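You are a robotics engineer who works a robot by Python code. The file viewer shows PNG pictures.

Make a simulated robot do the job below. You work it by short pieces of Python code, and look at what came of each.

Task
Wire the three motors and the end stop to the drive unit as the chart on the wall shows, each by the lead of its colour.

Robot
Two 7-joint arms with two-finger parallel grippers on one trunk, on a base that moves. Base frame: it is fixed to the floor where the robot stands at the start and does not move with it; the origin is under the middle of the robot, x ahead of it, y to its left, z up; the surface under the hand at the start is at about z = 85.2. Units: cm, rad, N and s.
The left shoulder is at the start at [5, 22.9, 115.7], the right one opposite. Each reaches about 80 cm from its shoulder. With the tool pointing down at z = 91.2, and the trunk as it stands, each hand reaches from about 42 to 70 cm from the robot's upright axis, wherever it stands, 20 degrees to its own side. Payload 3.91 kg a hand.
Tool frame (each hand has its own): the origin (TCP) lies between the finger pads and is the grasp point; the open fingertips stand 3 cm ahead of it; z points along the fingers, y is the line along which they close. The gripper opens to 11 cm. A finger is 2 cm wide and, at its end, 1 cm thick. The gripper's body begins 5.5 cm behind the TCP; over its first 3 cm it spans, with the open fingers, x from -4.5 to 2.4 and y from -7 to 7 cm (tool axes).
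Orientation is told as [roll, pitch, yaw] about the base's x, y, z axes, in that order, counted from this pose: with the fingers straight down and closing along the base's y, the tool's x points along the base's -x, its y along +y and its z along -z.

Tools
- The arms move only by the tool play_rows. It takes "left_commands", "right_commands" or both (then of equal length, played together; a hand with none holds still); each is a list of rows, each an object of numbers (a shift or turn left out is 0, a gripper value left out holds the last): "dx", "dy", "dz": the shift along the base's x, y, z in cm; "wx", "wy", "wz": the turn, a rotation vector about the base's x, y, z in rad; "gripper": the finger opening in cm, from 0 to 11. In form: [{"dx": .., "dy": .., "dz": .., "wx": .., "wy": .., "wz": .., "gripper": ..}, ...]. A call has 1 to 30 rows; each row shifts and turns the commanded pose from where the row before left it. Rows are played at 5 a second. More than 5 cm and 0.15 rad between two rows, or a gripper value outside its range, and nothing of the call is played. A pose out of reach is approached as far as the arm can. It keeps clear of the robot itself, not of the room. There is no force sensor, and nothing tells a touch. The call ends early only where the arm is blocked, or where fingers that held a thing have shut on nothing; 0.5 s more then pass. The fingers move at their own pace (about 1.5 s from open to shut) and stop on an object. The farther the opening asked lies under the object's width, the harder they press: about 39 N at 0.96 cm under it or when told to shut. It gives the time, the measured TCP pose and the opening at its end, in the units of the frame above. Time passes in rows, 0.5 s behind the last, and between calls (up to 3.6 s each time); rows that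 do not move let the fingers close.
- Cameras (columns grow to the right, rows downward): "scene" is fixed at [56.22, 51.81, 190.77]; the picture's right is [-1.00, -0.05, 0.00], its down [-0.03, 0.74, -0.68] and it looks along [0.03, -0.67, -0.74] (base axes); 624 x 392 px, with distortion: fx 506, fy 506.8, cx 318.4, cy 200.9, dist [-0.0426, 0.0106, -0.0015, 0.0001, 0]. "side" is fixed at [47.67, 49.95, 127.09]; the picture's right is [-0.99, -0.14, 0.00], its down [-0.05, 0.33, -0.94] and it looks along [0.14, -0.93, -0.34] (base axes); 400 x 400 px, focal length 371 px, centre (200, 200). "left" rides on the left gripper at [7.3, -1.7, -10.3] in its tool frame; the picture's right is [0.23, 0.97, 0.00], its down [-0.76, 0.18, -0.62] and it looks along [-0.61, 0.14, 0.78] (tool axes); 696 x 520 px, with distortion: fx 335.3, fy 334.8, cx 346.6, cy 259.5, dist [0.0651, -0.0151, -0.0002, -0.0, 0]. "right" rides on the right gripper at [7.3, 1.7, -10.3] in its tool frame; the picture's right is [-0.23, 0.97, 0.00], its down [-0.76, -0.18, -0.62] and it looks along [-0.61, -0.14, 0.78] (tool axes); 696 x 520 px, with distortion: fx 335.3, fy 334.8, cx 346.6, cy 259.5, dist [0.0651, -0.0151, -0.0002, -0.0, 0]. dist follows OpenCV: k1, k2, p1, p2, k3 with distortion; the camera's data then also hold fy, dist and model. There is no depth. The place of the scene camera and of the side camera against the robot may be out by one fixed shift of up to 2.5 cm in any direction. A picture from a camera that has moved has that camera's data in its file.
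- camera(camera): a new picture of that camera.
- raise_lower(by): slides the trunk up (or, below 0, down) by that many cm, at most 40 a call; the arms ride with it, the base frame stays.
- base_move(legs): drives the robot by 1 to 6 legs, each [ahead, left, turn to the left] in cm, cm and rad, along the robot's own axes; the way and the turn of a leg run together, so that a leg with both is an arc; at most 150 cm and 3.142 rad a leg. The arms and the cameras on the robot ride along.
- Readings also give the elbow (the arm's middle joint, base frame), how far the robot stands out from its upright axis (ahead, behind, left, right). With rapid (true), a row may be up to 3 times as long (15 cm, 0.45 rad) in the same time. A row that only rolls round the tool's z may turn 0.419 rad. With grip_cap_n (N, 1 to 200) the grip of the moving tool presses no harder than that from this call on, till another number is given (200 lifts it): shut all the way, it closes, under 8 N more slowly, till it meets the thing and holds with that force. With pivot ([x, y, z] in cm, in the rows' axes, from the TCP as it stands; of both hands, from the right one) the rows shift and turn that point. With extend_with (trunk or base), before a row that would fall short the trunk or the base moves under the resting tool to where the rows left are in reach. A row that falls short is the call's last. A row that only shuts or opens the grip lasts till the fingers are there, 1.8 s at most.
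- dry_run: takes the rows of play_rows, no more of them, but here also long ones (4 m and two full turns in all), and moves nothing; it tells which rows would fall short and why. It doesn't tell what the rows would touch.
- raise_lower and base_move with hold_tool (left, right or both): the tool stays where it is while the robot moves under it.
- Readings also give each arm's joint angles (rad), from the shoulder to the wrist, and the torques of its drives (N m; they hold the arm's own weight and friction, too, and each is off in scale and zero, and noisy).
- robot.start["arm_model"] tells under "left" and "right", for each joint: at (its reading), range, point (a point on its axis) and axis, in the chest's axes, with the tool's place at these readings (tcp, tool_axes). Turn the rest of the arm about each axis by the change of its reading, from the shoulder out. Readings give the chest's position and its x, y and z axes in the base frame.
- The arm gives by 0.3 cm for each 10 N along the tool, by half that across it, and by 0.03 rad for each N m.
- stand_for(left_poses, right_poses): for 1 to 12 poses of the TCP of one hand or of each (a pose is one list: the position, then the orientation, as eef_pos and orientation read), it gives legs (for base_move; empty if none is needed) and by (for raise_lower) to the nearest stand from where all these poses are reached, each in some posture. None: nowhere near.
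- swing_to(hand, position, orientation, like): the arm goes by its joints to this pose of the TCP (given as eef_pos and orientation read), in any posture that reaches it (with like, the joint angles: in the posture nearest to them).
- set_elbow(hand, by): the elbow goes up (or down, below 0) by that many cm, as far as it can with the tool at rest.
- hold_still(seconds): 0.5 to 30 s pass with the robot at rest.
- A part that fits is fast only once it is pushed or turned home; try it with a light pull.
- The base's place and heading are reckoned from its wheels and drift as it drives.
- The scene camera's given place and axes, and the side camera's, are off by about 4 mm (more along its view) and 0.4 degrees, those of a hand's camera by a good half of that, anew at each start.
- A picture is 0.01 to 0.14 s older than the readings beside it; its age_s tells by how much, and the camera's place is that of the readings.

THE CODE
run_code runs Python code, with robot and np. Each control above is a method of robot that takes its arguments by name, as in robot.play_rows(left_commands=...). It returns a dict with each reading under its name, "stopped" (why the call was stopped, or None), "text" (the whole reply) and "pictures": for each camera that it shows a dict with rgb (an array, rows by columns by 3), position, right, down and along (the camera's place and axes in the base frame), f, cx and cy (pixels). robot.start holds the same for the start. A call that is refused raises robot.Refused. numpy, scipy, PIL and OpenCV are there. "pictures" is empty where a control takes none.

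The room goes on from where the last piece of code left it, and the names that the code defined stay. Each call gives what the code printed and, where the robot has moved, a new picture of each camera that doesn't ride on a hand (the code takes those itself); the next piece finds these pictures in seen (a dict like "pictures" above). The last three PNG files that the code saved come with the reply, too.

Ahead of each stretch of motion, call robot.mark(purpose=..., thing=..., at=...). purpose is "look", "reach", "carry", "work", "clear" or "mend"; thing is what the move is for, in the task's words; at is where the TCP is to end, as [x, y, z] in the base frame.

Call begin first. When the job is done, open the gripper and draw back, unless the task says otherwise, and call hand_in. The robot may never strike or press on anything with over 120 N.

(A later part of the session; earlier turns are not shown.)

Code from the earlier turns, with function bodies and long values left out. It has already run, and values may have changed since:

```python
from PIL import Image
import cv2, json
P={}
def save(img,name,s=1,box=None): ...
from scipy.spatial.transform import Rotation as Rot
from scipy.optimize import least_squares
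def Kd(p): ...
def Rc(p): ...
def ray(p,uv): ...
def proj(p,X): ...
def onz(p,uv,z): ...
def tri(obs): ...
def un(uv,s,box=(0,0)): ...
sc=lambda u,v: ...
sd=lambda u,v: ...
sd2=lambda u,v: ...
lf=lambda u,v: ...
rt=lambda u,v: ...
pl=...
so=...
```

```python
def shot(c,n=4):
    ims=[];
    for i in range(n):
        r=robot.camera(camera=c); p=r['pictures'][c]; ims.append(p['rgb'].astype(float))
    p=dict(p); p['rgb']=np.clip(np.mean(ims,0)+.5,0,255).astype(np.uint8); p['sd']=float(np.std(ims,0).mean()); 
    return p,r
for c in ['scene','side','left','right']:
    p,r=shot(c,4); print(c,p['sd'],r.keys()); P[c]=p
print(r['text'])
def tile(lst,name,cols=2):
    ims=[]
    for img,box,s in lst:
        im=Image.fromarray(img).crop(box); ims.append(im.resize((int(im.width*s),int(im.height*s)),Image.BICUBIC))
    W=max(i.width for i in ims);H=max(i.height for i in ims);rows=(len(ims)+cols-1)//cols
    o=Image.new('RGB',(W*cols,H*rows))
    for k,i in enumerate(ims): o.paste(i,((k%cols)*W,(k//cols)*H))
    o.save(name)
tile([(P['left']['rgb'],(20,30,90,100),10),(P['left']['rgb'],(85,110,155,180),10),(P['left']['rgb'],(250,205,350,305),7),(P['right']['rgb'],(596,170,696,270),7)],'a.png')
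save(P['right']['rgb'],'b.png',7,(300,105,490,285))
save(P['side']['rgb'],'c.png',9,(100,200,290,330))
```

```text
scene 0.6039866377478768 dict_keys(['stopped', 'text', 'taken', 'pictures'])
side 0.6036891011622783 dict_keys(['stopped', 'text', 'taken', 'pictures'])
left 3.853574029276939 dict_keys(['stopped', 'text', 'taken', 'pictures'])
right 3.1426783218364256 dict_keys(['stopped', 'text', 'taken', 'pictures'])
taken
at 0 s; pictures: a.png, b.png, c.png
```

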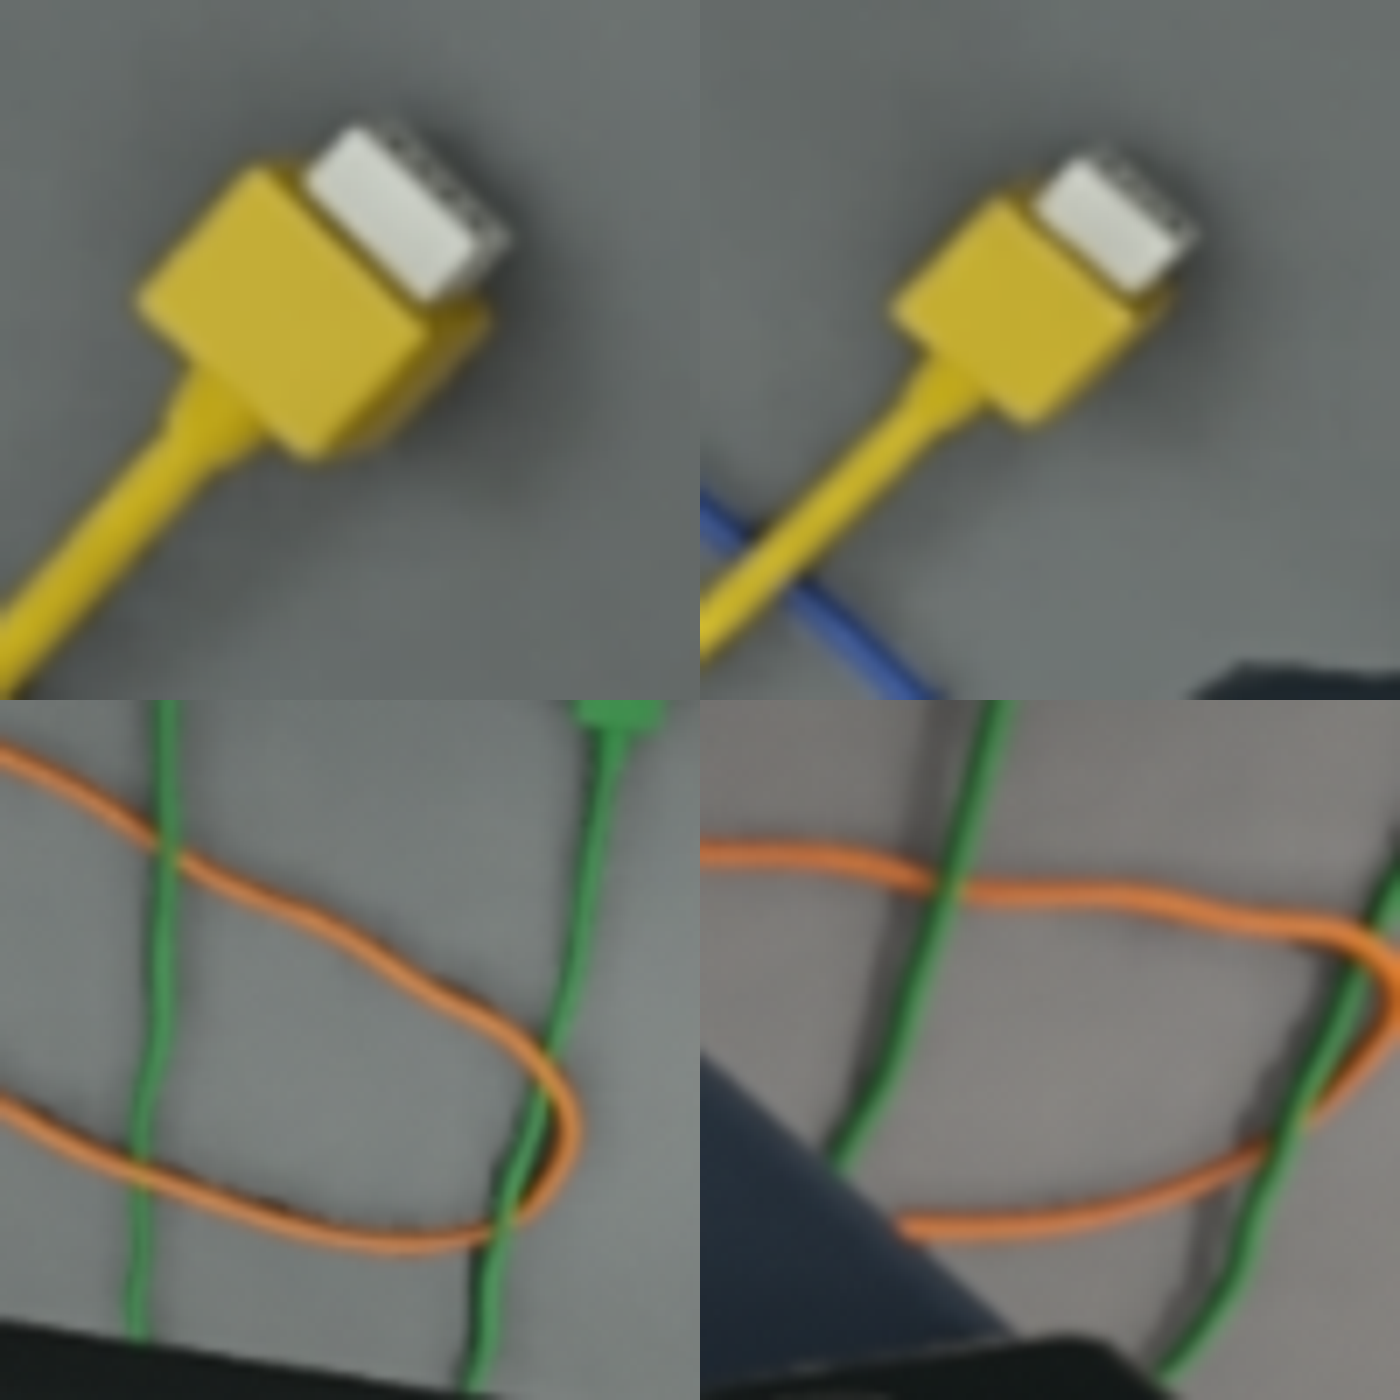

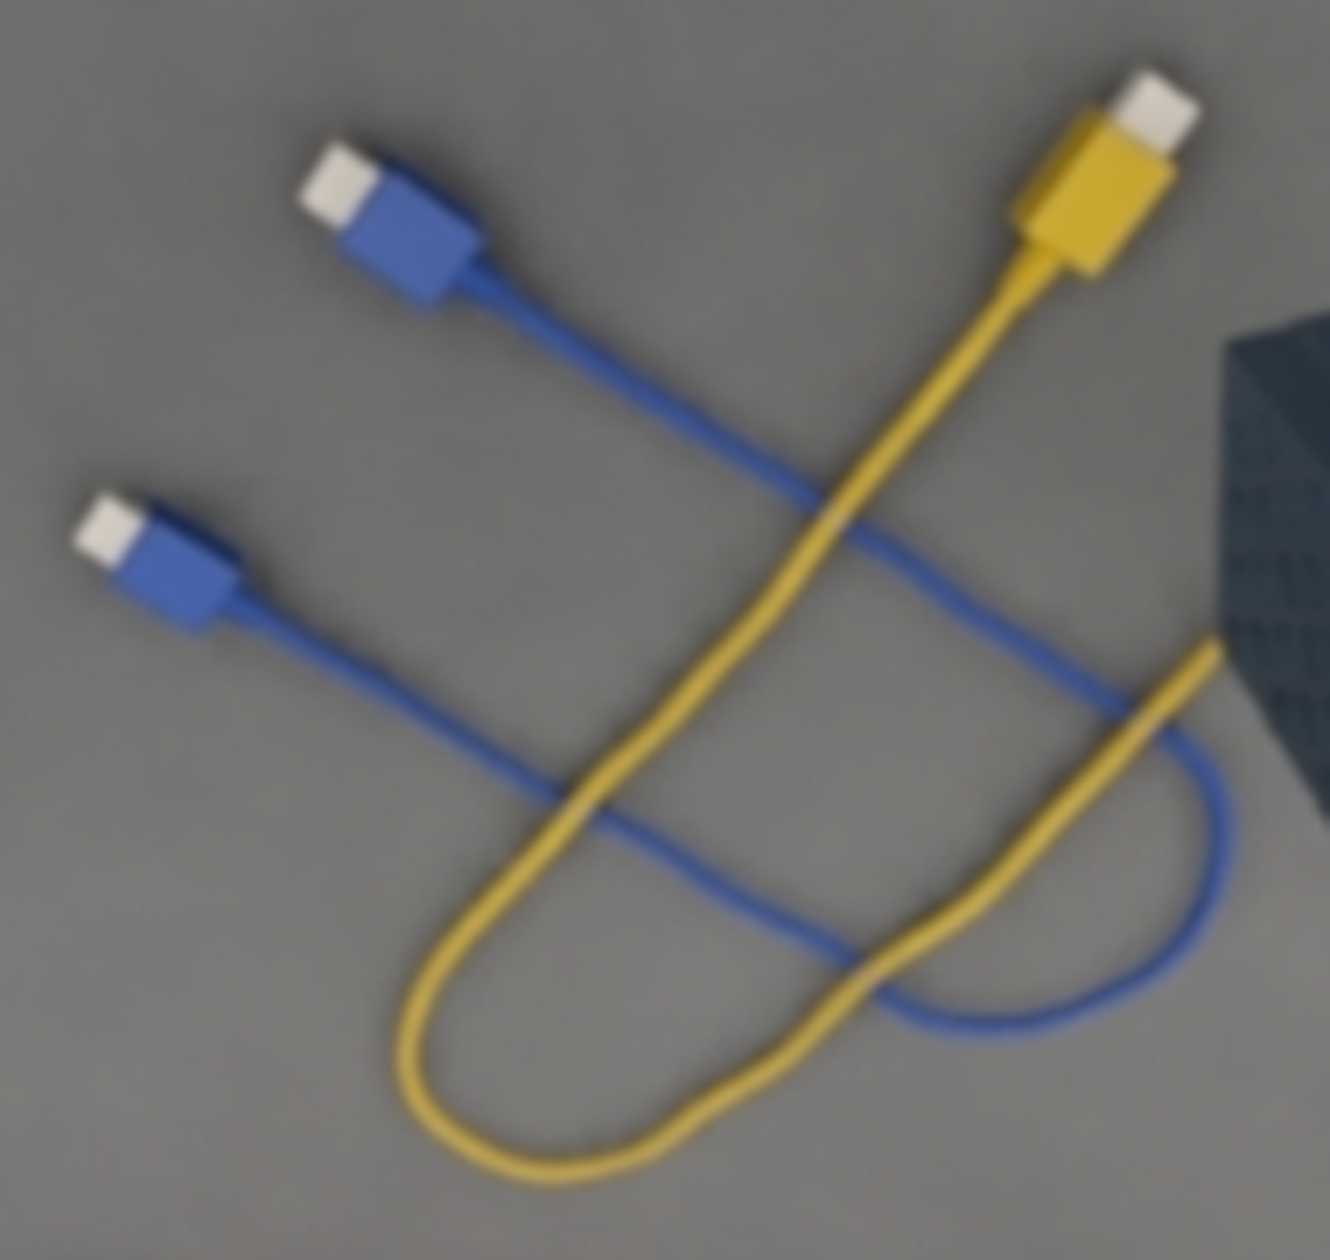

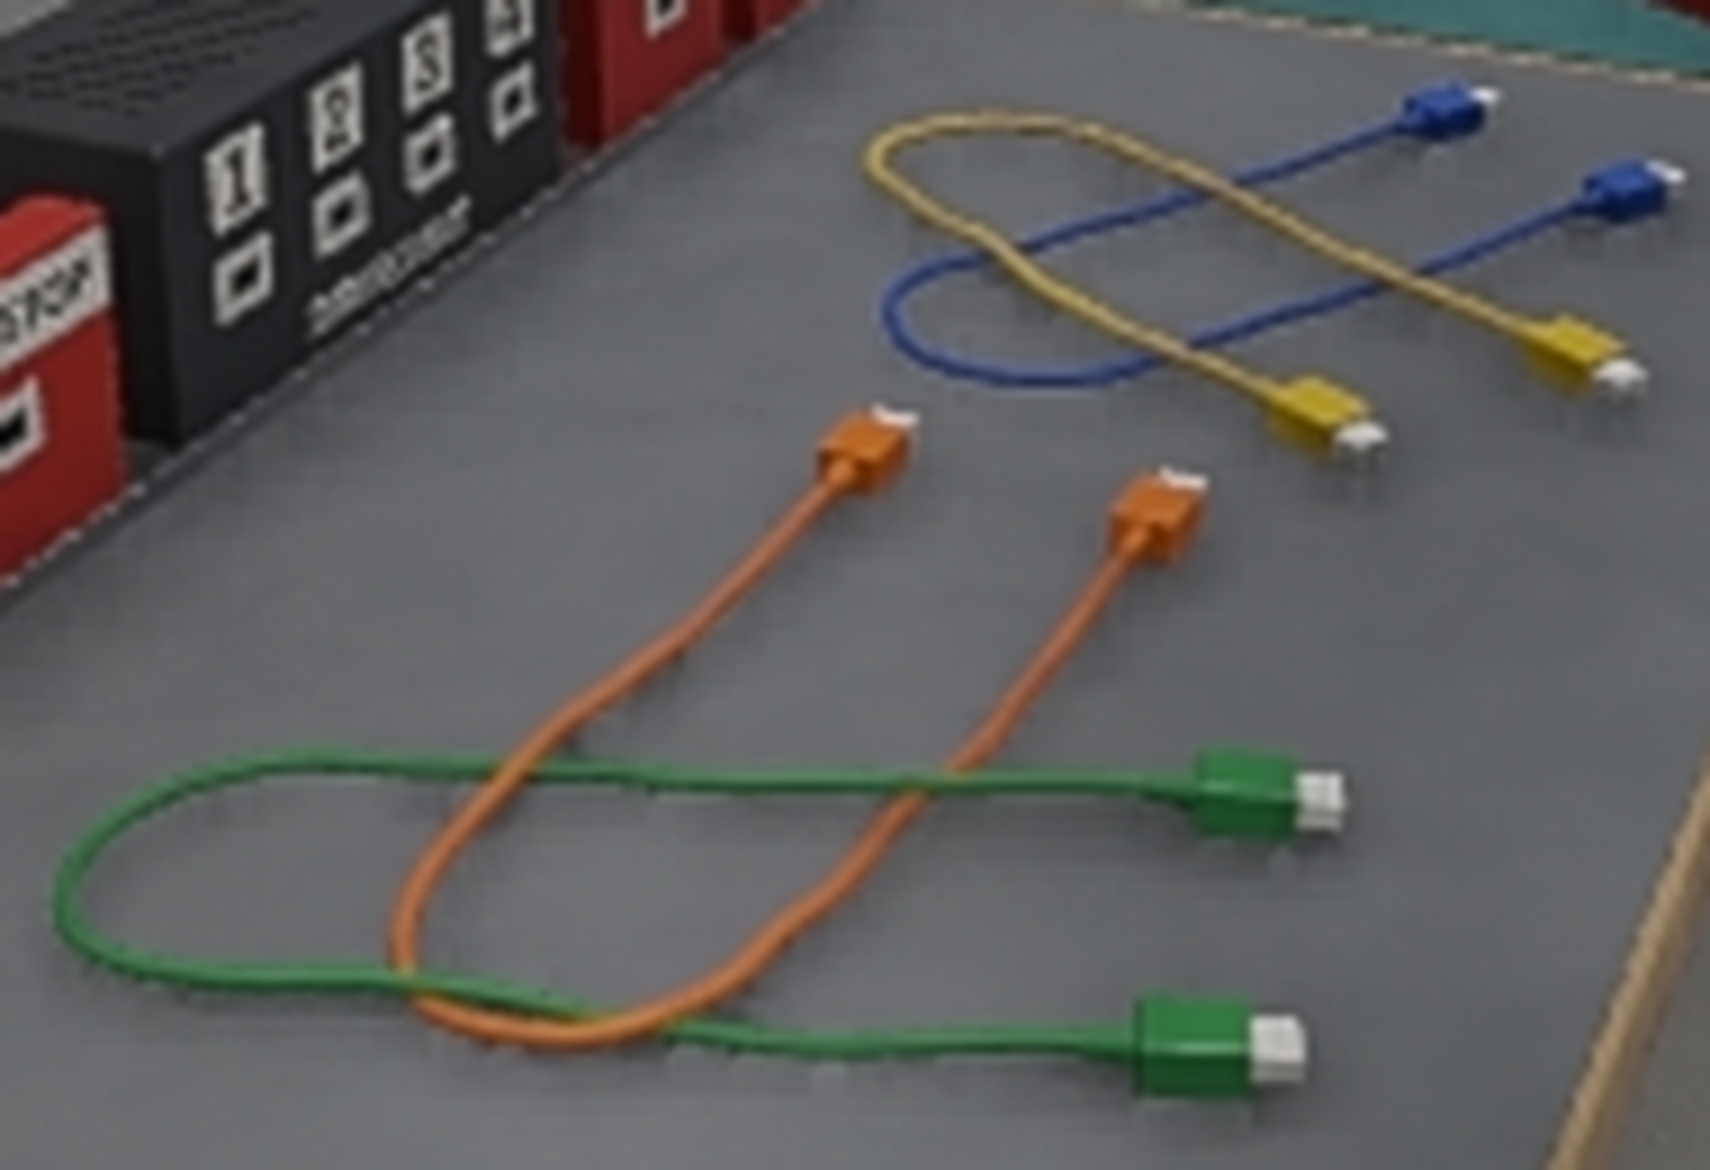

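```python
from scipy.special import ndtr
import time
def mkproj(p):
    K,d=Kd(p);R=Rc(p);o=np.array(p['position'],float)
    def f(X):
        Xc=(np.atleast_2d(X)-o)@R;x=Xc[:,0]/Xc[:,2];y=Xc[:,1]/Xc[:,2];r2=x*x+y*y
        s=1+d[0]*r2+d[1]*r2*r2+d[4]*r2**3
        return np.stack([K[0,0]*(x*s+2*d[2]*x*y+d[3]*(r2+2*x*x))+K[0,2],K[1,1]*(y*s+d[2]*(r2+2*y*y)+2*d[3]*x*y)+K[1,2]],1)
    return f
def proj(p,X): return mkproj(p)(np.array(X,float))
def adj(p,t,w):
    q=dict(p);R=Rot.from_rotvec(w).as_matrix()@Rc(p)
    q['position']=np.array(p['position'])+t;q['right'],q['down'],q['along']=R.T;return q
def cover(poly,G,sig):
    c=poly.mean(0);a=np.ones(len(G))
    ds=[]
    for i in range(len(poly)):
        e=poly[(i+1)%len(poly)]-poly[i];n=np.array([-e[1],e[0]])/(np.linalg.norm(e)+1e-9)
        if n@(c-poly[i])<0:n=-n
        ds.append(ndtr((G-poly[i])@n/sig))
    if len(ds)==4: return np.clip(ds[0]+ds[2]-1,0,1)*np.clip(ds[1]+ds[3]-1,0,1)
    return np.prod(ds,0)
def boxfaces(lo,hi):
    F=[]
    for ax in range(3):
        a,b=[i for i in range(3) if i!=ax]
        for s,val in((-1,lo[ax]),(1,hi[ax])):
            q=np.zeros((4,3));q[:,ax]=val;q[:,a]=[lo[a],hi[a],hi[a],lo[a]];q[:,b]=[lo[b],lo[b],hi[b],hi[b]]
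            n=np.zeros(3);n[ax]=s;F.append((q,n))
    return F
def plugboxes(D):
    L,W,H,l,w,h=D
    return [boxfaces([-L/2,-W/2,-H/2],[L/2,W/2,H/2]),boxfaces([L/2,-w/2,-h/2],[L/2+l,w/2,h/2]),boxfaces([-L/2-1.0,-.27,-.27],[-L/2,.27,.27])]
def pluglayers(p,c,R,D,G,sig):
    f=mkproj(p);oc=(np.array(p['position'])-c)@R
    B=plugboxes(D)
    order=[0,1,2]
    if oc[0]>D[0]/2: order=[1,0,2]
    elif oc[0]<-D[0]/2: order=[2,0,1]
    T=np.ones(len(G));cols=[None]*3
    for k in order:
        cs=[cover(f(q@R.T+c),G,sig) if (oc-q[0])@n>0 else np.zeros(len(G)) for q,n in B[k]]
        cols[k]=[x*T for x in cs];T=T*np.clip(1-np.sum(cs,0),0,1)
    return np.array(sum(cols,[])).T,T
def patch(p,c,R,D,m=3,excl=None):
    pts=proj(p,np.vstack([q for b in plugboxes(D)[:2] for q,n in b])@R.T+c)
    M=np.zeros(p['rgb'].shape[:2],np.uint8);cv2.fillConvexPoly(M,cv2.convexHull(np.round(pts).astype(np.int32)),1)
    M=cv2.dilate(M,cv2.getStructuringElement(cv2.MORPH_ELLIPSE,(2*m+1,2*m+1)))
    if excl is not None: M[excl]=0
    v,u=np.nonzero(M);return np.stack([u,v],1).astype(float),p['rgb'][v,u].astype(float)
def plugres(p,c,R,D,G,I,sig):
    A,T=pluglayers(p,c,R,D,G,sig);g=(G-G.mean(0))/20
    A=np.column_stack([A,T,T*g[:,0],T*g[:,1]])
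    # faces of one box are drawn to like colours
    Rg=np.zeros((15,21));k=0
    for b in range(3):
        for j in range(5): Rg[k,6*b+j]=.25;Rg[k,6*b+5]=-.2;k+=1
    x=np.linalg.solve(A.T@A+Rg.T@Rg+1e-6*np.eye(21),A.T@I)
    return (A@x-I).ravel()
def Rz(a): return Rot.from_euler('z',a).as_matrix()
def drawplug(p,c,R,D,s=10,half=22):
    f=mkproj(p);u,v=np.round(f(c+R[:,0]*.5)[0]).astype(int);box=(u-half,v-half,u+half,v+half)
    im=np.array(Image.fromarray(p['rgb']).crop(box).resize((2*half*s,2*half*s),Image.BICUBIC));oc=(np.array(p['position'])-c)@R
    for b in plugboxes(D)[:2]:
        for q,n in b:
            if (oc-q[0])@n>0: cv2.polylines(im,[np.round(((f(q@R.T+c)-box[:2]+.5)*s-.5)*16).astype(np.int32)],True,(255,0,255),1,cv2.LINE_AA,4)
    return im
def grid(ims,name,cols=4):
    W=max(i.shape[1] for i in ims);H=max(i.shape[0] for i in ims);o=Image.new('RGB',(W*min(cols,len(ims)),H*((len(ims)+cols-1)//cols)))
    for k,i in enumerate(ims): o.paste(Image.fromarray(i),((k%cols)*W,(k//cols)*H))
    o.save(name)
names=list(pl);hd0=dict(blueA=-135,blueB=-135,yelA=140,yelB=140,orA=-105,orB=-105,grA=180,grB=180)
vis=dict(blueA='scene side right',blueB='scene side right',yelA='scene side right left',yelB='scene side left',orA='scene side',orB='scene side',grA='scene side left right',grB='scene side left')
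cams=['scene','side','left','right']
def unpack(x):
    sh=x[:3];C={}
    for i,c in enumerate(cams): C[c]=adj(P[c],x[3+6*i:6+6*i]+(sh if i<2 else 0),x[6+6*i:9+6*i])
    return C
sg=np.array([2]*3+[.3]*3+[.005]*3+[.3]*3+[.005]*3+[.15]*3+[.003]*3+[.15]*3+[.003]*3)
def r0(x):
    C=unpack(x);r=list(x[:27]/sg)+[(x[27]-85.8)/.3]
    for i,k in enumerate(names):
        for c,(p,uv) in zip(vis[k].split(),pl[k]): r+=list((proj(C[c],[x[28+2*i],x[29+2*i],x[27]])[0]-uv)/.5)
    return r
x=np.r_[np.zeros(27),85.8,np.ravel([tri(pl[k])[0][:2] for k in names])]
s0=least_squares(r0,x);x=s0.x;print(s0.cost,x[:3],x[27:])
C=unpack(x);D=np.array([2.3,1.8,1.2,1.1,1.3,.7])
PT={(k,c):patch(C[c],np.r_[x[28+2*i:30+2*i],x[27]],Rz(np.radians(hd0[k])),D) for i,k in enumerate(names) for c in vis[k].split()}
def r1(y):
    C=unpack(y);r=[y[:27]/sg,[(y[27]-85.8)/.3]];D=y[52:58]
    for i,k in enumerate(names):
        for c in vis[k].split(): r.append(plugres(C[c],np.r_[y[28+2*i:30+2*i],y[27]],Rz(y[44+i]),D,*PT[k,c],y[58+cams.index(c)])/40)
    return np.concatenate(r)
y=np.r_[x,np.radians([hd0[k] for k in names]),D,.7,.5,.8,.8]
t=time.time();s1=least_squares(r1,y,max_nfev=14,x_scale='jac');y=s1.x;print(time.time()-t,s1.cost)
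print(y[:27],y[27:44],np.degrees(y[44:52]),y[52:],sep='\n')
C=unpack(y);D=y[52:58].copy();Y0=y.copy()
PL={k:(np.r_[y[28+2*i:30+2*i],y[27]],y[44+i]) for i,k in enumerate(names)}
grid([drawplug(C[c],PL[k][0],Rz(PL[k][1]),D,6) for k in names for c in vis[k].split()],'a.png',6)
```

```text
6.836200992329674 [-0.75  0.29 -0.97] [ 85.6   43.83 -53.08  38.34 -47.13  40.47 -35.06  47.4  -30.33  58.99 -26.73  51.2  -24.23  48.49 -12.19  49.11  -3.45]
26.07157611846924 476.8517146635738
[-0.82 -0.39 -1.53 -0.05  0.25  0.08 -0.    0.   -0.    0.03 -0.26 -0.11  0.    0.   -0.   -0.07 -0.12  0.23 -0.    0.   -0.    0.08  0.12 -0.2   0.    0.
  0.  ]
[ 85.71  43.6  -52.9   38.19 -47.03  40.29 -35.03  47.13 -30.24  58.57 -26.57  50.91 -24.21  48.2  -12.3   48.83  -3.67]
[-135.74 -136.69  136.15  139.27 -106.16 -106.07  184.53  184.39]
[2.2  1.65 1.05 0.97 1.19 0.49 0.66 0.42 0.73 0.94]
at 0 s; pictures: a.png
```

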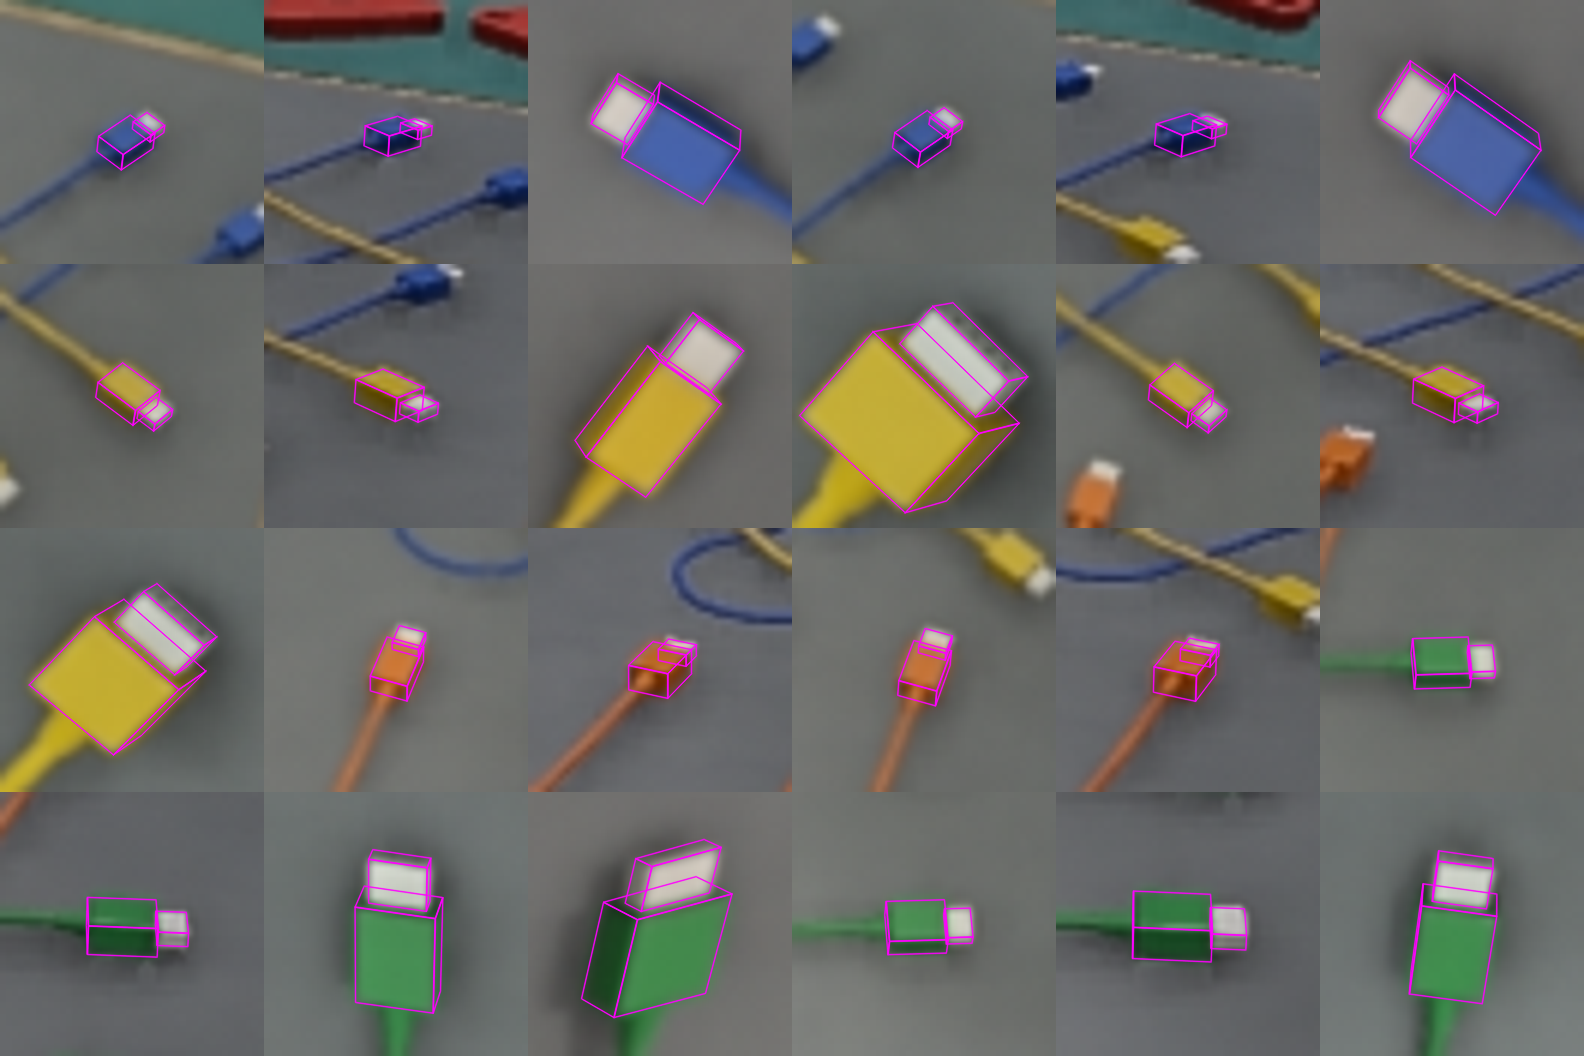

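```python
def fix(p,c):
    i=cams.index(c);return adj(p,Y0[3+6*i:6+6*i]+Y0[:3],Y0[6+6*i:9+6*i])
sc=lambda u,v:(C['scene'],un((u,v),5,(140,110)))
sd=lambda u,v:(C['side'],un((u,v),4,(0,130)))
sd2=lambda u,v:(C['side'],un((u,v),8,(10,160)))
so={'elbow':[sc(390,977),sd2(435,898)],'end':[sc(487,792),sd2(728,704)],'1':[sc(566,643),sd2(936,567)],'2':[sc(602,576),sd2(1022,510)],'3':[sc(637,513),sd2(1101,457)],'4':[sc(671,451),sd2(1176,409)],'lift':[sc(733,331),sd2(1311,321)],'sh':[sc(797,207),sd2(1438,237)]}
S={k:tri(o)[0] for k,o in so.items()}
A=np.array(list(S.values()));dv=np.linalg.svd(A[:,:2]-A[:,:2].mean(0))[2][0];dv*=np.sign(dv[1]);HD=np.arctan2(-dv[0],dv[1]);print(np.degrees(HD))
RT=Rz(HD)
for k in S: print(k,S[k],S[k]@RT)
for k in PL: print(k,PL[k][0]@RT,np.degrees(PL[k][1]-HD))
for n,o in {'shaft top':[sc(263,842),sd2(232,527)],'motor corner':[sc(290,917),sd2(235,655)],'red top':[sc(325,1000),sd2(270,838)],'drive top':[sc(537,628),sd2(862,462)],'plate':[sc(350,1113),sd2(287,1158)]}.items():
    X,e=tri(o);print(n,X@RT,e)
for n,o in {'edge1':sc(1203,1298),'edge2':sc(1450,345),'backcorner':sc(55,1075),'far back':sc(640,138),'front corner':(C['left'],un((905,396),2))}.items(): print(n,onz(*o,85.2)@RT)
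print('leg feet',onz(C['side'],(296,343),0)@RT,onz(C['left'],un((738,166),2),0)@RT,onz(C['right'],un((1030,95),2),0)@RT,onz(C['right'],un((332,50),2),0)@RT)
def ortho(p,z=85.6,s=14,vr=(35,-55),ur=(95,28)):
    vv,uu=np.meshgrid(np.arange(vr[0],vr[1],-1/s),np.arange(ur[0],ur[1],-1/s))
    X=np.stack([uu.ravel(),vv.ravel(),np.full(uu.size,z)],1)@RT.T
    m=proj(p,X).reshape(uu.shape+(2,)).astype(np.float32)
    im=cv2.remap(p['rgb'],m[...,0],m[...,1],cv2.INTER_CUBIC)
    for v in range(-50,40,10):
        x=int((vr[0]-v)*s);cv2.putText(im,str(v),(x,15),0,.5,(255,255,255),1)
        for u in range(30,100,10): cv2.drawMarker(im,(x,int((ur[0]-u)*s)),(255,255,255),0,7,1)
    for u in range(30,100,10): cv2.putText(im,str(u),(2,int((ur[0]-u)*s)),0,.5,(255,255,255),1)
    for k in S:
        q=S[k]@RT;pt=(int((vr[0]-q[1])*s),int((ur[0]-q[0])*s));cv2.circle(im,pt,4,(0,255,255),-1);cv2.putText(im,k,(pt[0]-5,pt[1]-8),0,.55,(0,255,255),1)
    return im
save(ortho(C['scene']),'a.png')
```

```text
-15.623064867359231
elbow [80.31 -7.01 89.59] [79.23 14.88 89.59]
end [ 77.43 -17.3   89.63] [79.23  4.19 89.63]
1 [ 74.85 -26.5   89.62] [79.22 -5.37 89.62]
2 [ 73.6  -30.93  89.63] [79.21 -9.97 89.63]
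3 [ 72.3  -35.21  89.72] [ 79.11 -14.44  89.72]
4 [ 71.   -39.72  89.69] [ 79.07 -19.13  89.69]
lift [ 68.47 -49.11  89.6 ] [ 79.16 -28.86  89.6 ]
sh [ 65.64 -59.77  89.48] [ 79.31 -39.89  89.48]
blueA [ 56.23 -39.2   85.71] -120.11214883263868
blueB [ 49.44 -35.    85.71] -121.06308928478018
yelA [ 48.24 -22.89  85.71] 151.7708366379939
yelB [ 53.53 -16.43  85.71] 154.89799633688816
orA [63.57 -9.81 85.71] -90.53220087186946
orB [55.55 -9.6  85.71] -90.4421406367984
grA [49.73  1.13 85.71] 200.15174513592797
grB [48.01  9.62 85.71] 200.01281841935997
shaft top [83.92 14.84 98.12] [[-0.0, 0.0], [0.0, -0.0]]
motor corner [81.97 16.92 96.22] [[-0.2, 0.1], [0.3, -0.1]]
red top [80.13 18.42 92.79] [[-0.0, 0.0], [0.0, -0.0]]
drive top [79.27 -2.59 94.  ] [[-0.5, 0.2], [0.5, -0.1]]
plate [79.45 19.88 85.65] [[-0.1, 0.0], [0.1, -0.0]]
edge1 [40.86 16.01 85.2 ]
edge2 [ 40.78 -45.2   85.2 ]
backcorner [93.31 22.31 85.2 ]
far back [ 92.64 -47.35  85.2 ]
front corner [40.71 23.   85.2 ]
leg feet [ 47.6  -92.13   0.  ] [46.39 18.26  0.  ] [48.08 17.26  0.  ] [ 47.63 -92.44   0.  ]
at 0 s; pictures: a.png
```

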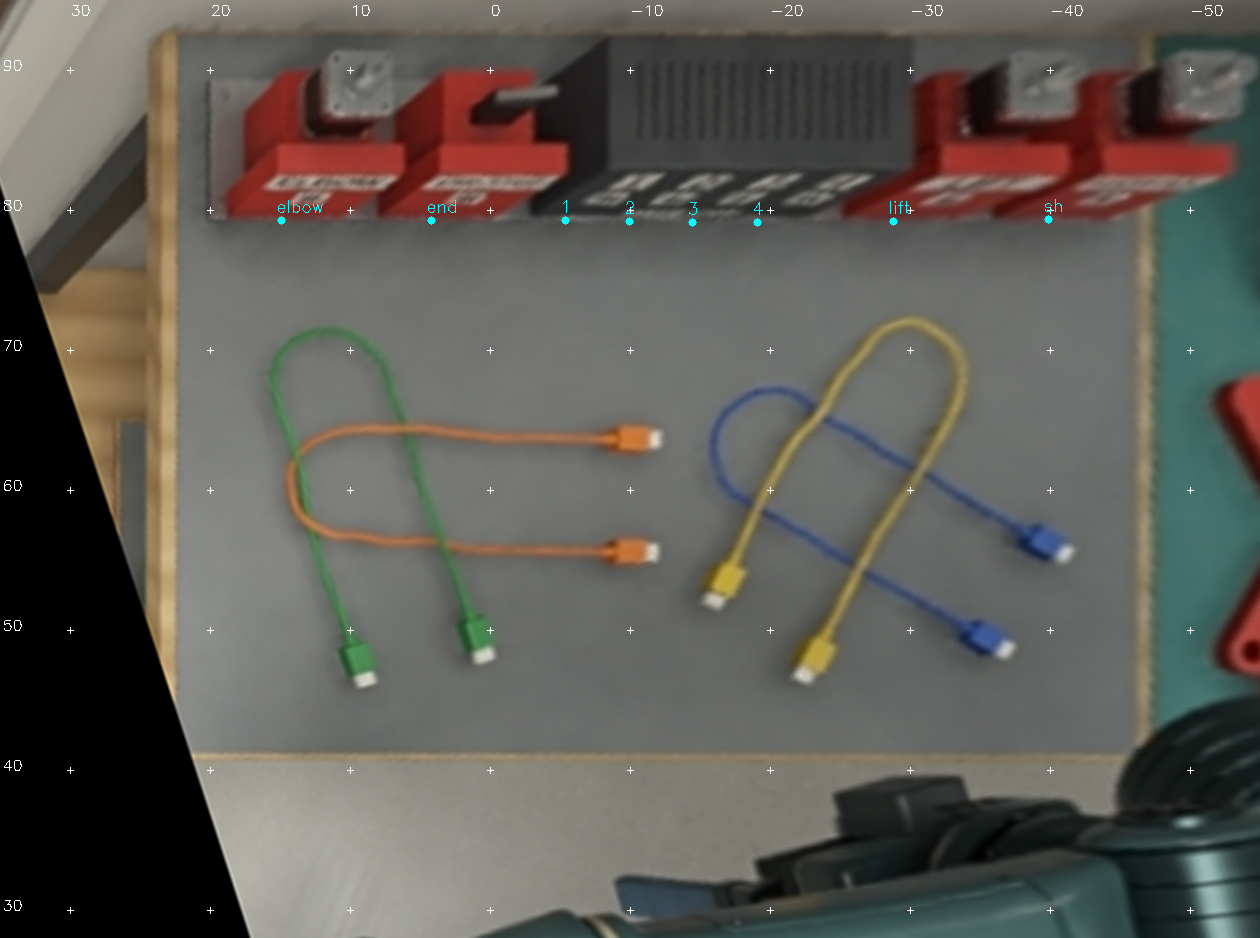

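```python
R0=np.diag([-1.,1,-1])
def Rof(rpy): return Rot.from_euler('xyz',rpy).as_matrix()@R0
def rpyof(R): return Rot.from_matrix(R@R0).as_euler('xyz')
st=robot.start
def fingerview(p,pos,R,yy,s=100):
    xx,zz=np.meshgrid(np.arange(-3,3,1/s),np.arange(-3,4.5,1/s))
    X=np.stack([xx.ravel(),np.full(xx.size,yy),zz.ravel()],1)@R.T+pos
    m=proj(p,X).reshape(xx.shape+(2,)).astype(np.float32)
    im=cv2.remap(p['rgb'],m[...,0],m[...,1],cv2.INTER_CUBIC);im=np.clip(im*1.8,0,255).astype(np.uint8)
    for x in range(-2,3):
        for z in range(-2,5): cv2.drawMarker(im,(int((x+3)*s),int((z+3)*s)),(255,255,0) if (x,z)!=(0,0) else (255,0,0),0,9,1)
    return im
pos=np.array(st['right_eef_pos']);R=Rof(st['right_orientation'])
print((P['right']['position']-pos)@R,R.T@Rc(P['right']))
grid([fingerview(P['right'],pos,R,y) for y in(-5.5,5.5)],'a.png')
AM=st['arm_model']
def fk(h,q):
    m=AM[h];R=np.eye(3);t=np.zeros(3);pts=[];axs=[]
    for i in range(7):
        a=np.array(m['axis'][i]);a=a/np.linalg.norm(a);p=np.array(m['point'][i]);pts.append(R@p+t);axs.append(R@a)
        Ri=cv2.Rodrigues(a*(q[i]-m['at'][i]))[0];t=R@(p-Ri@p)+t;R=R@Ri
    return R@m['tcp']+t,R@np.array(m['tool_axes']).T,np.array(pts),np.array(axs)
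def ik(h,pos,R,q0,it=60):
    rg=np.array(AM[h]['range']);q=np.array(q0,float)
    for k in range(it):
        p,Rq,pts,axs=fk(h,q);e=np.r_[(pos-p)/30,cv2.Rodrigues(R@Rq.T)[0][:,0]]
        J=np.vstack([np.cross(axs,p-pts).T/30,axs.T]);Jp=J.T@np.linalg.inv(J@J.T+1e-3*np.eye(6))
        g=np.exp(-(q-rg[:,0])/.2)-np.exp(-(rg[:,1]-q)/.2)
        dq=Jp@e+((np.eye(7)-np.linalg.pinv(J)@J)@g*.4 if k<it-6 else 0);dq*=min(1,.35/(np.abs(dq).max()+1e-9))
        q=np.clip(q+dq,rg[:,0],rg[:,1])
    p,Rq,pts,axs=fk(h,q)
    return q,np.linalg.norm(pos-p)+30*np.linalg.norm(cv2.Rodrigues(R@Rq.T)[0]),min((q-rg[:,0]).min(),(rg[:,1]-q).min()),pts[3]
TILT=np.radians(25)
def Rtool(hd,tilt=None): return Rof([0,-(TILT if tilt is None else tilt),hd])
print(Rtool(0))
def poses():
    o={}
    for k in PL: R=Rtool(PL[k][1]);o[k]=(PL[k][0]-R[:,2]*3,R,np.radians(180+30)-(PL[k][1]-HD)%(2*np.pi))
    for k in S: R=Rtool(HD);o[k]=(S[k]-RT[:,0]*1.1-R[:,2]*3,R,-2.5)
    return o
def ev(u,v,hd,z=115.7,pr=False):
    b=RT@[u,v,z];Rb=Rz(HD+np.radians(hd));out=[]
    for k,(p,R,q7) in poses().items():
        q,e,m,el=ik('right',(p-b)@Rb,Rb.T@R,[1.4,.6,-1.6,1.2,1.5,-1.2,q7] if SEED is None else list(SEED)+[q7])
        out.append(m if e<.3 else -e)
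        if pr: print(k,q,round(e,2),round(m,2),(Rb@el+b)@RT)
    return np.array(out)
for SEED in ([1.4,.8,-1.6,1.2,-1.5,1.2],[1.4,.8,-1.6,1.2,1.5,-1.2],[1.88,-.17,1.13,1.2,1.14,1.5],[1.88,.3,0,1.2,0,1.0]):
    print(SEED);ev(8,-12,30,pr=True)
```

```text
[  7.26   1.53 -10.28] [[-0.23 -0.76 -0.61]
 [ 0.97 -0.18 -0.14]
 [-0.   -0.62  0.78]]
[[-0.91  0.    0.42]
 [ 0.    1.    0.  ]
 [-0.42  0.   -0.91]]
[1.4, 0.8, -1.6, 1.2, -1.5, 1.2]
blueA [ 1.47  1.48 -1.79  1.91 -1.72  1.7  -0.07] 0.0 0.3 [ 43.11 -53.63 114.79]
blueB [ 1.45  1.48 -1.81  2.17 -1.7   1.71  0.21] 0.0 0.3 [ 43.22 -53.54 114.65]
yelA [ 1.26  1.46 -1.59  2.08 -1.31  1.29  1.55] 0.0 0.43 [ 43.61 -53.18 113.99]
yelB [ 1.37  1.18 -1.64  1.83 -1.27  1.34  1.53] 0.0 0.67 [ 49.35 -46.73 112.77]
orA [ 1.65  0.5  -2.04  1.35 -1.5   1.6  -0.23] 0.0 0.41 [ 54.72 -26.9  117.  ]
orB [ 1.69  0.53 -2.05  1.65 -1.48  1.58  0.04] 0.0 0.43 [ 54.71 -27.71 118.02]
grA [ 1.55  0.42 -1.86  1.39 -1.14  1.47  1.07] 0.0 0.54 [ 54.38 -24.12 114.47]
grB [ 1.51  0.13 -1.84  1.08 -1.1   1.51  1.05] 0.0 0.5 [ 51.64 -15.79 113.45]
elbow [ 1.47 -0.2  -1.72  0.11 -1.79  1.17 -2.23] 2.48 0.07 [ 45.59  -7.47 112.37]
end [ 1.53  0.33 -1.73  0.92 -1.91  1.24 -1.93] 0.0 0.73 [ 53.78 -21.45 114.16]
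1 [ 1.55  0.65 -1.74  1.28 -1.95  1.23 -1.89] 0.0 0.78 [ 54.76 -31.43 114.81]
2 [ 1.55  0.79 -1.73  1.39 -1.97  1.22 -1.91] 0.0 0.78 [ 54.17 -35.71 114.81]
3 [ 1.54  0.92 -1.71  1.48 -1.99  1.21 -1.95] 0.0 0.79 [ 53.07 -39.62 114.74]
4 [ 1.52  1.05 -1.69  1.55 -1.99  1.2  -2.01] 0.0 0.81 [ 51.49 -43.31 114.59]
lift [ 1.47  1.29 -1.64  1.6  -1.96  1.13 -2.2 ] 0.0 0.8 [ 47.41 -49.45 114.5 ]
sh [ 1.41  1.5  -1.59  1.53 -1.84  1.03 -2.49] 0.0 0.52 [ 42.85 -53.83 114.96]
[1.4, 0.8, -1.6, 1.2, 1.5, -1.2]
blueA [ 1.54  1.48 -1.87  1.91  1.42 -1.7  -3.  ] 6.29 0.0 [ 43.17 -53.58 114.98]
blueB [ 1.45  1.48 -1.81  2.17  1.44 -1.71 -2.93] 0.0 0.07 [ 43.22 -53.53 114.64]
yelA [ 1.19  1.46 -1.52  2.08  1.82 -1.29 -1.59] 0.0 0.43 [ 43.55 -53.21 113.77]
yelB [ 1.3   1.18 -1.56  1.83  1.85 -1.36 -1.61] 0.0 0.64 [ 49.18 -46.83 112.03]
orA [ 1.61  0.52 -1.96  1.35  1.59 -1.64 -3.  ] 10.92 0.0 [ 54.78 -27.35 115.93]
orB [ 1.63  0.55 -1.98  1.66  1.62 -1.63 -3.  ] 2.77 0.0 [ 54.81 -28.29 116.62]
grA [ 1.52  0.42 -1.82  1.39  1.97 -1.49 -2.06] 0.0 0.51 [ 54.37 -24.33 113.72]
grB [ 1.49  0.14 -1.79  1.08  2.   -1.54 -2.08] 0.0 0.47 [ 51.66 -15.98 112.71]
elbow [ 1.5  -0.14 -1.87  0.22  1.5  -1.15 -3.  ] 71.52 0.0 [ 46.89  -8.76 112.99]
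end [ 1.69  0.28 -2.11  0.93  1.55 -1.07 -3.  ] 61.06 0.0 [ 53.36 -20.23 118.33]
1 [ 1.85  0.53 -2.3   1.28  1.54 -0.95 -3.  ] 58.76 0.0 [ 54.16 -28.54 122.1 ]
2 [ 1.93  0.64 -2.4   1.4   1.52 -0.89 -3.  ] 58.85 0.0 [ 53.74 -32.11 123.4 ]
3 [ 2.01  0.74 -2.48  1.49  1.5  -0.84 -3.  ] 59.51 0.0 [ 52.96 -35.53 124.35]
4 [ 2.08  0.85 -2.57  1.55  1.48 -0.81 -3.  ] 61.0 0.0 [ 51.85 -39.11 124.7 ]
lift [ 2.19  1.13 -2.57  1.6   1.43 -0.83 -3.  ] 70.18 0.0 [ 48.36 -47.04 122.55]
sh [ 1.91  1.5  -2.14  1.55  1.34 -0.95 -3.  ] 78.7 0.0 [ 42.58 -54.05 115.96]
[1.88, -0.17, 1.13, 1.2, 1.14, 1.5]
blueA [ 1.89 -0.16  2.25  1.91  0.87  0.74 -1.72] 0.0 0.24 [ 47.73 -11.48 124.2 ]
blueB [ 2.03 -0.27  2.44  2.17  0.86  0.58 -1.64] 0.0 0.13 [ 44.25  -9.39 127.86]
yelA [ 2.01 -0.25  2.4   2.08  1.21  1.14 -0.44] 0.0 0.15 [ 44.97  -9.8  127.27]
yelB [ 1.97 -0.32  2.43  1.83  1.17  1.23 -0.19] 0.0 0.08 [ 43.7   -7.85 126.01]
orA [ 0.76 -0.4   0.39  1.35  2.06  2.01 -1.51] 1.05 0.0 [36.48 -8.83 96.13]
orB [ 0.53 -0.4   0.21  1.67  2.    2.01 -1.56] 12.08 0.0 [ 31.9  -11.1   91.91]
grA [ 2.01 -0.4   2.57  1.49  0.88  1.25 -0.15] 21.38 0.0 [ 41.49  -6.27 126.61]
grB [ 1.96 -0.4   2.57  1.28  0.9   1.33  0.06] 28.35 0.0 [ 42.    -5.97 125.03]
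elbow [ 1.45 -0.26  0.84  0.03  1.97  1.17 -2.3 ] 3.21 0.0 [ 46.83  -8.64 113.45]
end [ 1.02 -0.24  0.23  0.92  2.61  1.52 -2.68] 0.0 0.17 [ 43.59 -10.05 101.53]
1 [ 0.85 -0.13  0.24  1.28  2.71  1.66 -2.87] 0.0 0.13 [ 43.08 -14.12  96.71]
2 [ 0.79 -0.06  0.27  1.39  2.77  1.71 -2.95] 0.0 0.05 [ 43.21 -16.43  95.18]
3 [ 0.73  0.01  0.29  1.48  2.84  1.75 -3.  ] 0.12 0.0 [ 43.47 -19.06  93.98]
4 [ 0.69  0.09  0.34  1.55  2.86  1.78 -3.  ] 3.8 0.0 [ 43.67 -21.77  93.07]
lift [ 0.61  0.23  0.49  1.62  2.86  1.8  -3.  ] 12.67 0.0 [ 43.86 -26.89  92.13]
sh [ 0.54  0.39  0.68  1.61  2.86  1.78 -3.  ] 22.46 0.0 [ 43.85 -32.61  92.22]
[1.88, 0.3, 0, 1.2, 0, 1.0]
blueA [ 0.9  -0.32  1.18  1.91  1.73  1.72 -1.99] 0.0 0.09 [ 40.55 -10.56  97.51]
blueB [ 0.58 -0.4   0.89  2.17  1.84  1.97 -1.93] 1.7 0.0 [ 33.1  -11.62  91.95]
yelA [ 0.33  1.37 -0.57  2.08 -1.41  1.45  1.58] 0.0 0.43 [ 42.24 -53.52 109.45]
yelB [ 0.98  1.15 -1.15  1.83 -1.39  1.49  1.57] 0.0 0.51 [ 48.24 -47.   108.32]
orA [ 0.76 -0.4   0.39  1.35  2.06  2.01 -1.51] 1.05 0.0 [36.48 -8.83 96.13]
orB [ 0.53 -0.4   0.21  1.67  2.    2.01 -1.56] 12.08 0.0 [ 31.9  -11.1   91.91]
grA [ 1.52  0.42 -1.83  1.39 -1.17  1.49  1.07] 0.0 0.52 [ 54.37 -24.3  113.85]
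grB [ 1.5   0.14 -1.81  1.08 -1.12  1.52  1.06] 0.0 0.48 [ 51.66 -15.89 113.07]
elbow [ 1.33 -0.38  0.81  0.38  2.03  1.25 -2.48] 3.68 0.02 [ 43.61  -6.1  110.06]
end [ 1.02 -0.24  0.23  0.92  2.61  1.52 -2.68] 0.0 0.17 [ 43.59 -10.05 101.53]
1 [ 0.85 -0.13  0.24  1.28  2.71  1.66 -2.87] 0.0 0.13 [ 43.08 -14.12  96.71]
2 [ 0.79 -0.06  0.27  1.39  2.77  1.71 -2.95] 0.0 0.05 [ 43.21 -16.43  95.18]
3 [ 0.73  0.01  0.29  1.48  2.84  1.75 -3.  ] 0.12 0.0 [ 43.47 -19.06  93.98]
4 [ 0.69  0.09  0.34  1.55  2.86  1.78 -3.  ] 3.8 0.0 [ 43.67 -21.77  93.07]
lift [ 0.61  0.23  0.49  1.62  2.86  1.8  -3.  ] 12.67 0.0 [ 43.86 -26.89  92.13]
sh [ 0.54  0.39  0.68  1.61  2.86  1.78 -3.  ] 22.46 0.0 [ 43.85 -32.61  92.22]
at 0 s; pictures: a.png
```

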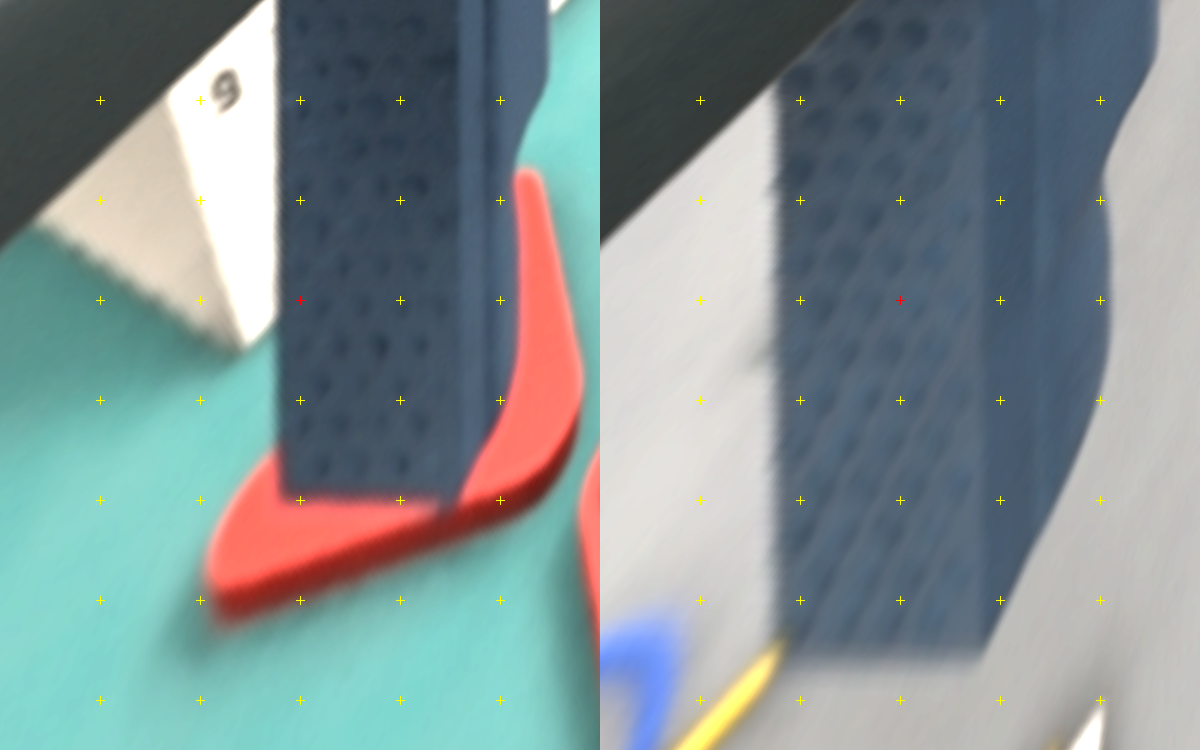

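```python
im=np.array(Image.fromarray(P['scene']['rgb']).crop((360,0,624,392)).resize((264*3,392*3),Image.LANCZOS))
for z,col in((0,(255,0,0)),(25,(255,255,0))):
    a=np.linspace(0,2*np.pi,60);q=proj(C['scene'],np.stack([29.5*np.cos(a),29.5*np.sin(a),a*0+z],1))
    for u,v in q: cv2.circle(im,(int((u-360)*3),int(v*3)),2,col,-1)
grid([im,np.array(Image.fromarray(P['side']['rgb']).crop((130,0,400,400)).resize((810,1200),Image.LANCZOS))],'a.png')
SEED=[1.4,.8,-1.6,1.2,-1.5,1.2]
for u,v,h in[(8,-3,15.6),(8,2,15.6),(8,-5,25),(8,-8,30),(6,-5,30),(7,-6,32),(8,-8,35),(6,-8,40),(4,-8,45)]:
    print(u,v,h,ev(u,v,h))
```

```text
8 -3 15.6 [ 0.36  0.32  0.59  0.59  0.43  0.44  0.51  0.45 -2.91  0.57  0.84  0.85  0.82  0.75  0.53  0.21]
8 2 15.6 [0.36 0.31 0.55 0.55 0.43 0.43 0.52 0.51 0.3  0.74 0.85 0.81 0.74 0.65 0.4  0.03]
8 -5 25 [0.32 0.3  0.49 0.62 0.42 0.43 0.54 0.53 0.31 0.79 0.8  0.82 0.83 0.84 0.62 0.3 ]
8 -8 30 [0.32 0.32 0.43 0.65 0.41 0.42 0.55 0.53 0.33 0.77 0.78 0.79 0.81 0.83 0.71 0.39]
6 -5 30 [0.34 0.34 0.52 0.61 0.41 0.41 0.53 0.53 0.43 0.8  0.81 0.83 0.84 0.81 0.58 0.24]
7 -6 32 [0.36 0.37 0.45 0.64 0.41 0.41 0.54 0.54 0.57 0.78 0.79 0.81 0.83 0.86 0.63 0.3 ]
8 -8 35 [0.4  0.3  0.38 0.59 0.4  0.41 0.56 0.56 0.63 0.76 0.77 0.78 0.8  0.83 0.71 0.39]
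6 -8 40 [0.48 0.33 0.41 0.61 0.39 0.39 0.55 0.56 0.72 0.76 0.78 0.79 0.82 0.86 0.66 0.32]
4 -8 45 [0.56 0.37 0.45 0.65 0.38 0.36 0.53 0.55 0.76 0.77 0.79 0.81 0.84 0.84 0.6  0.24]
at 0 s; pictures: a.png
```

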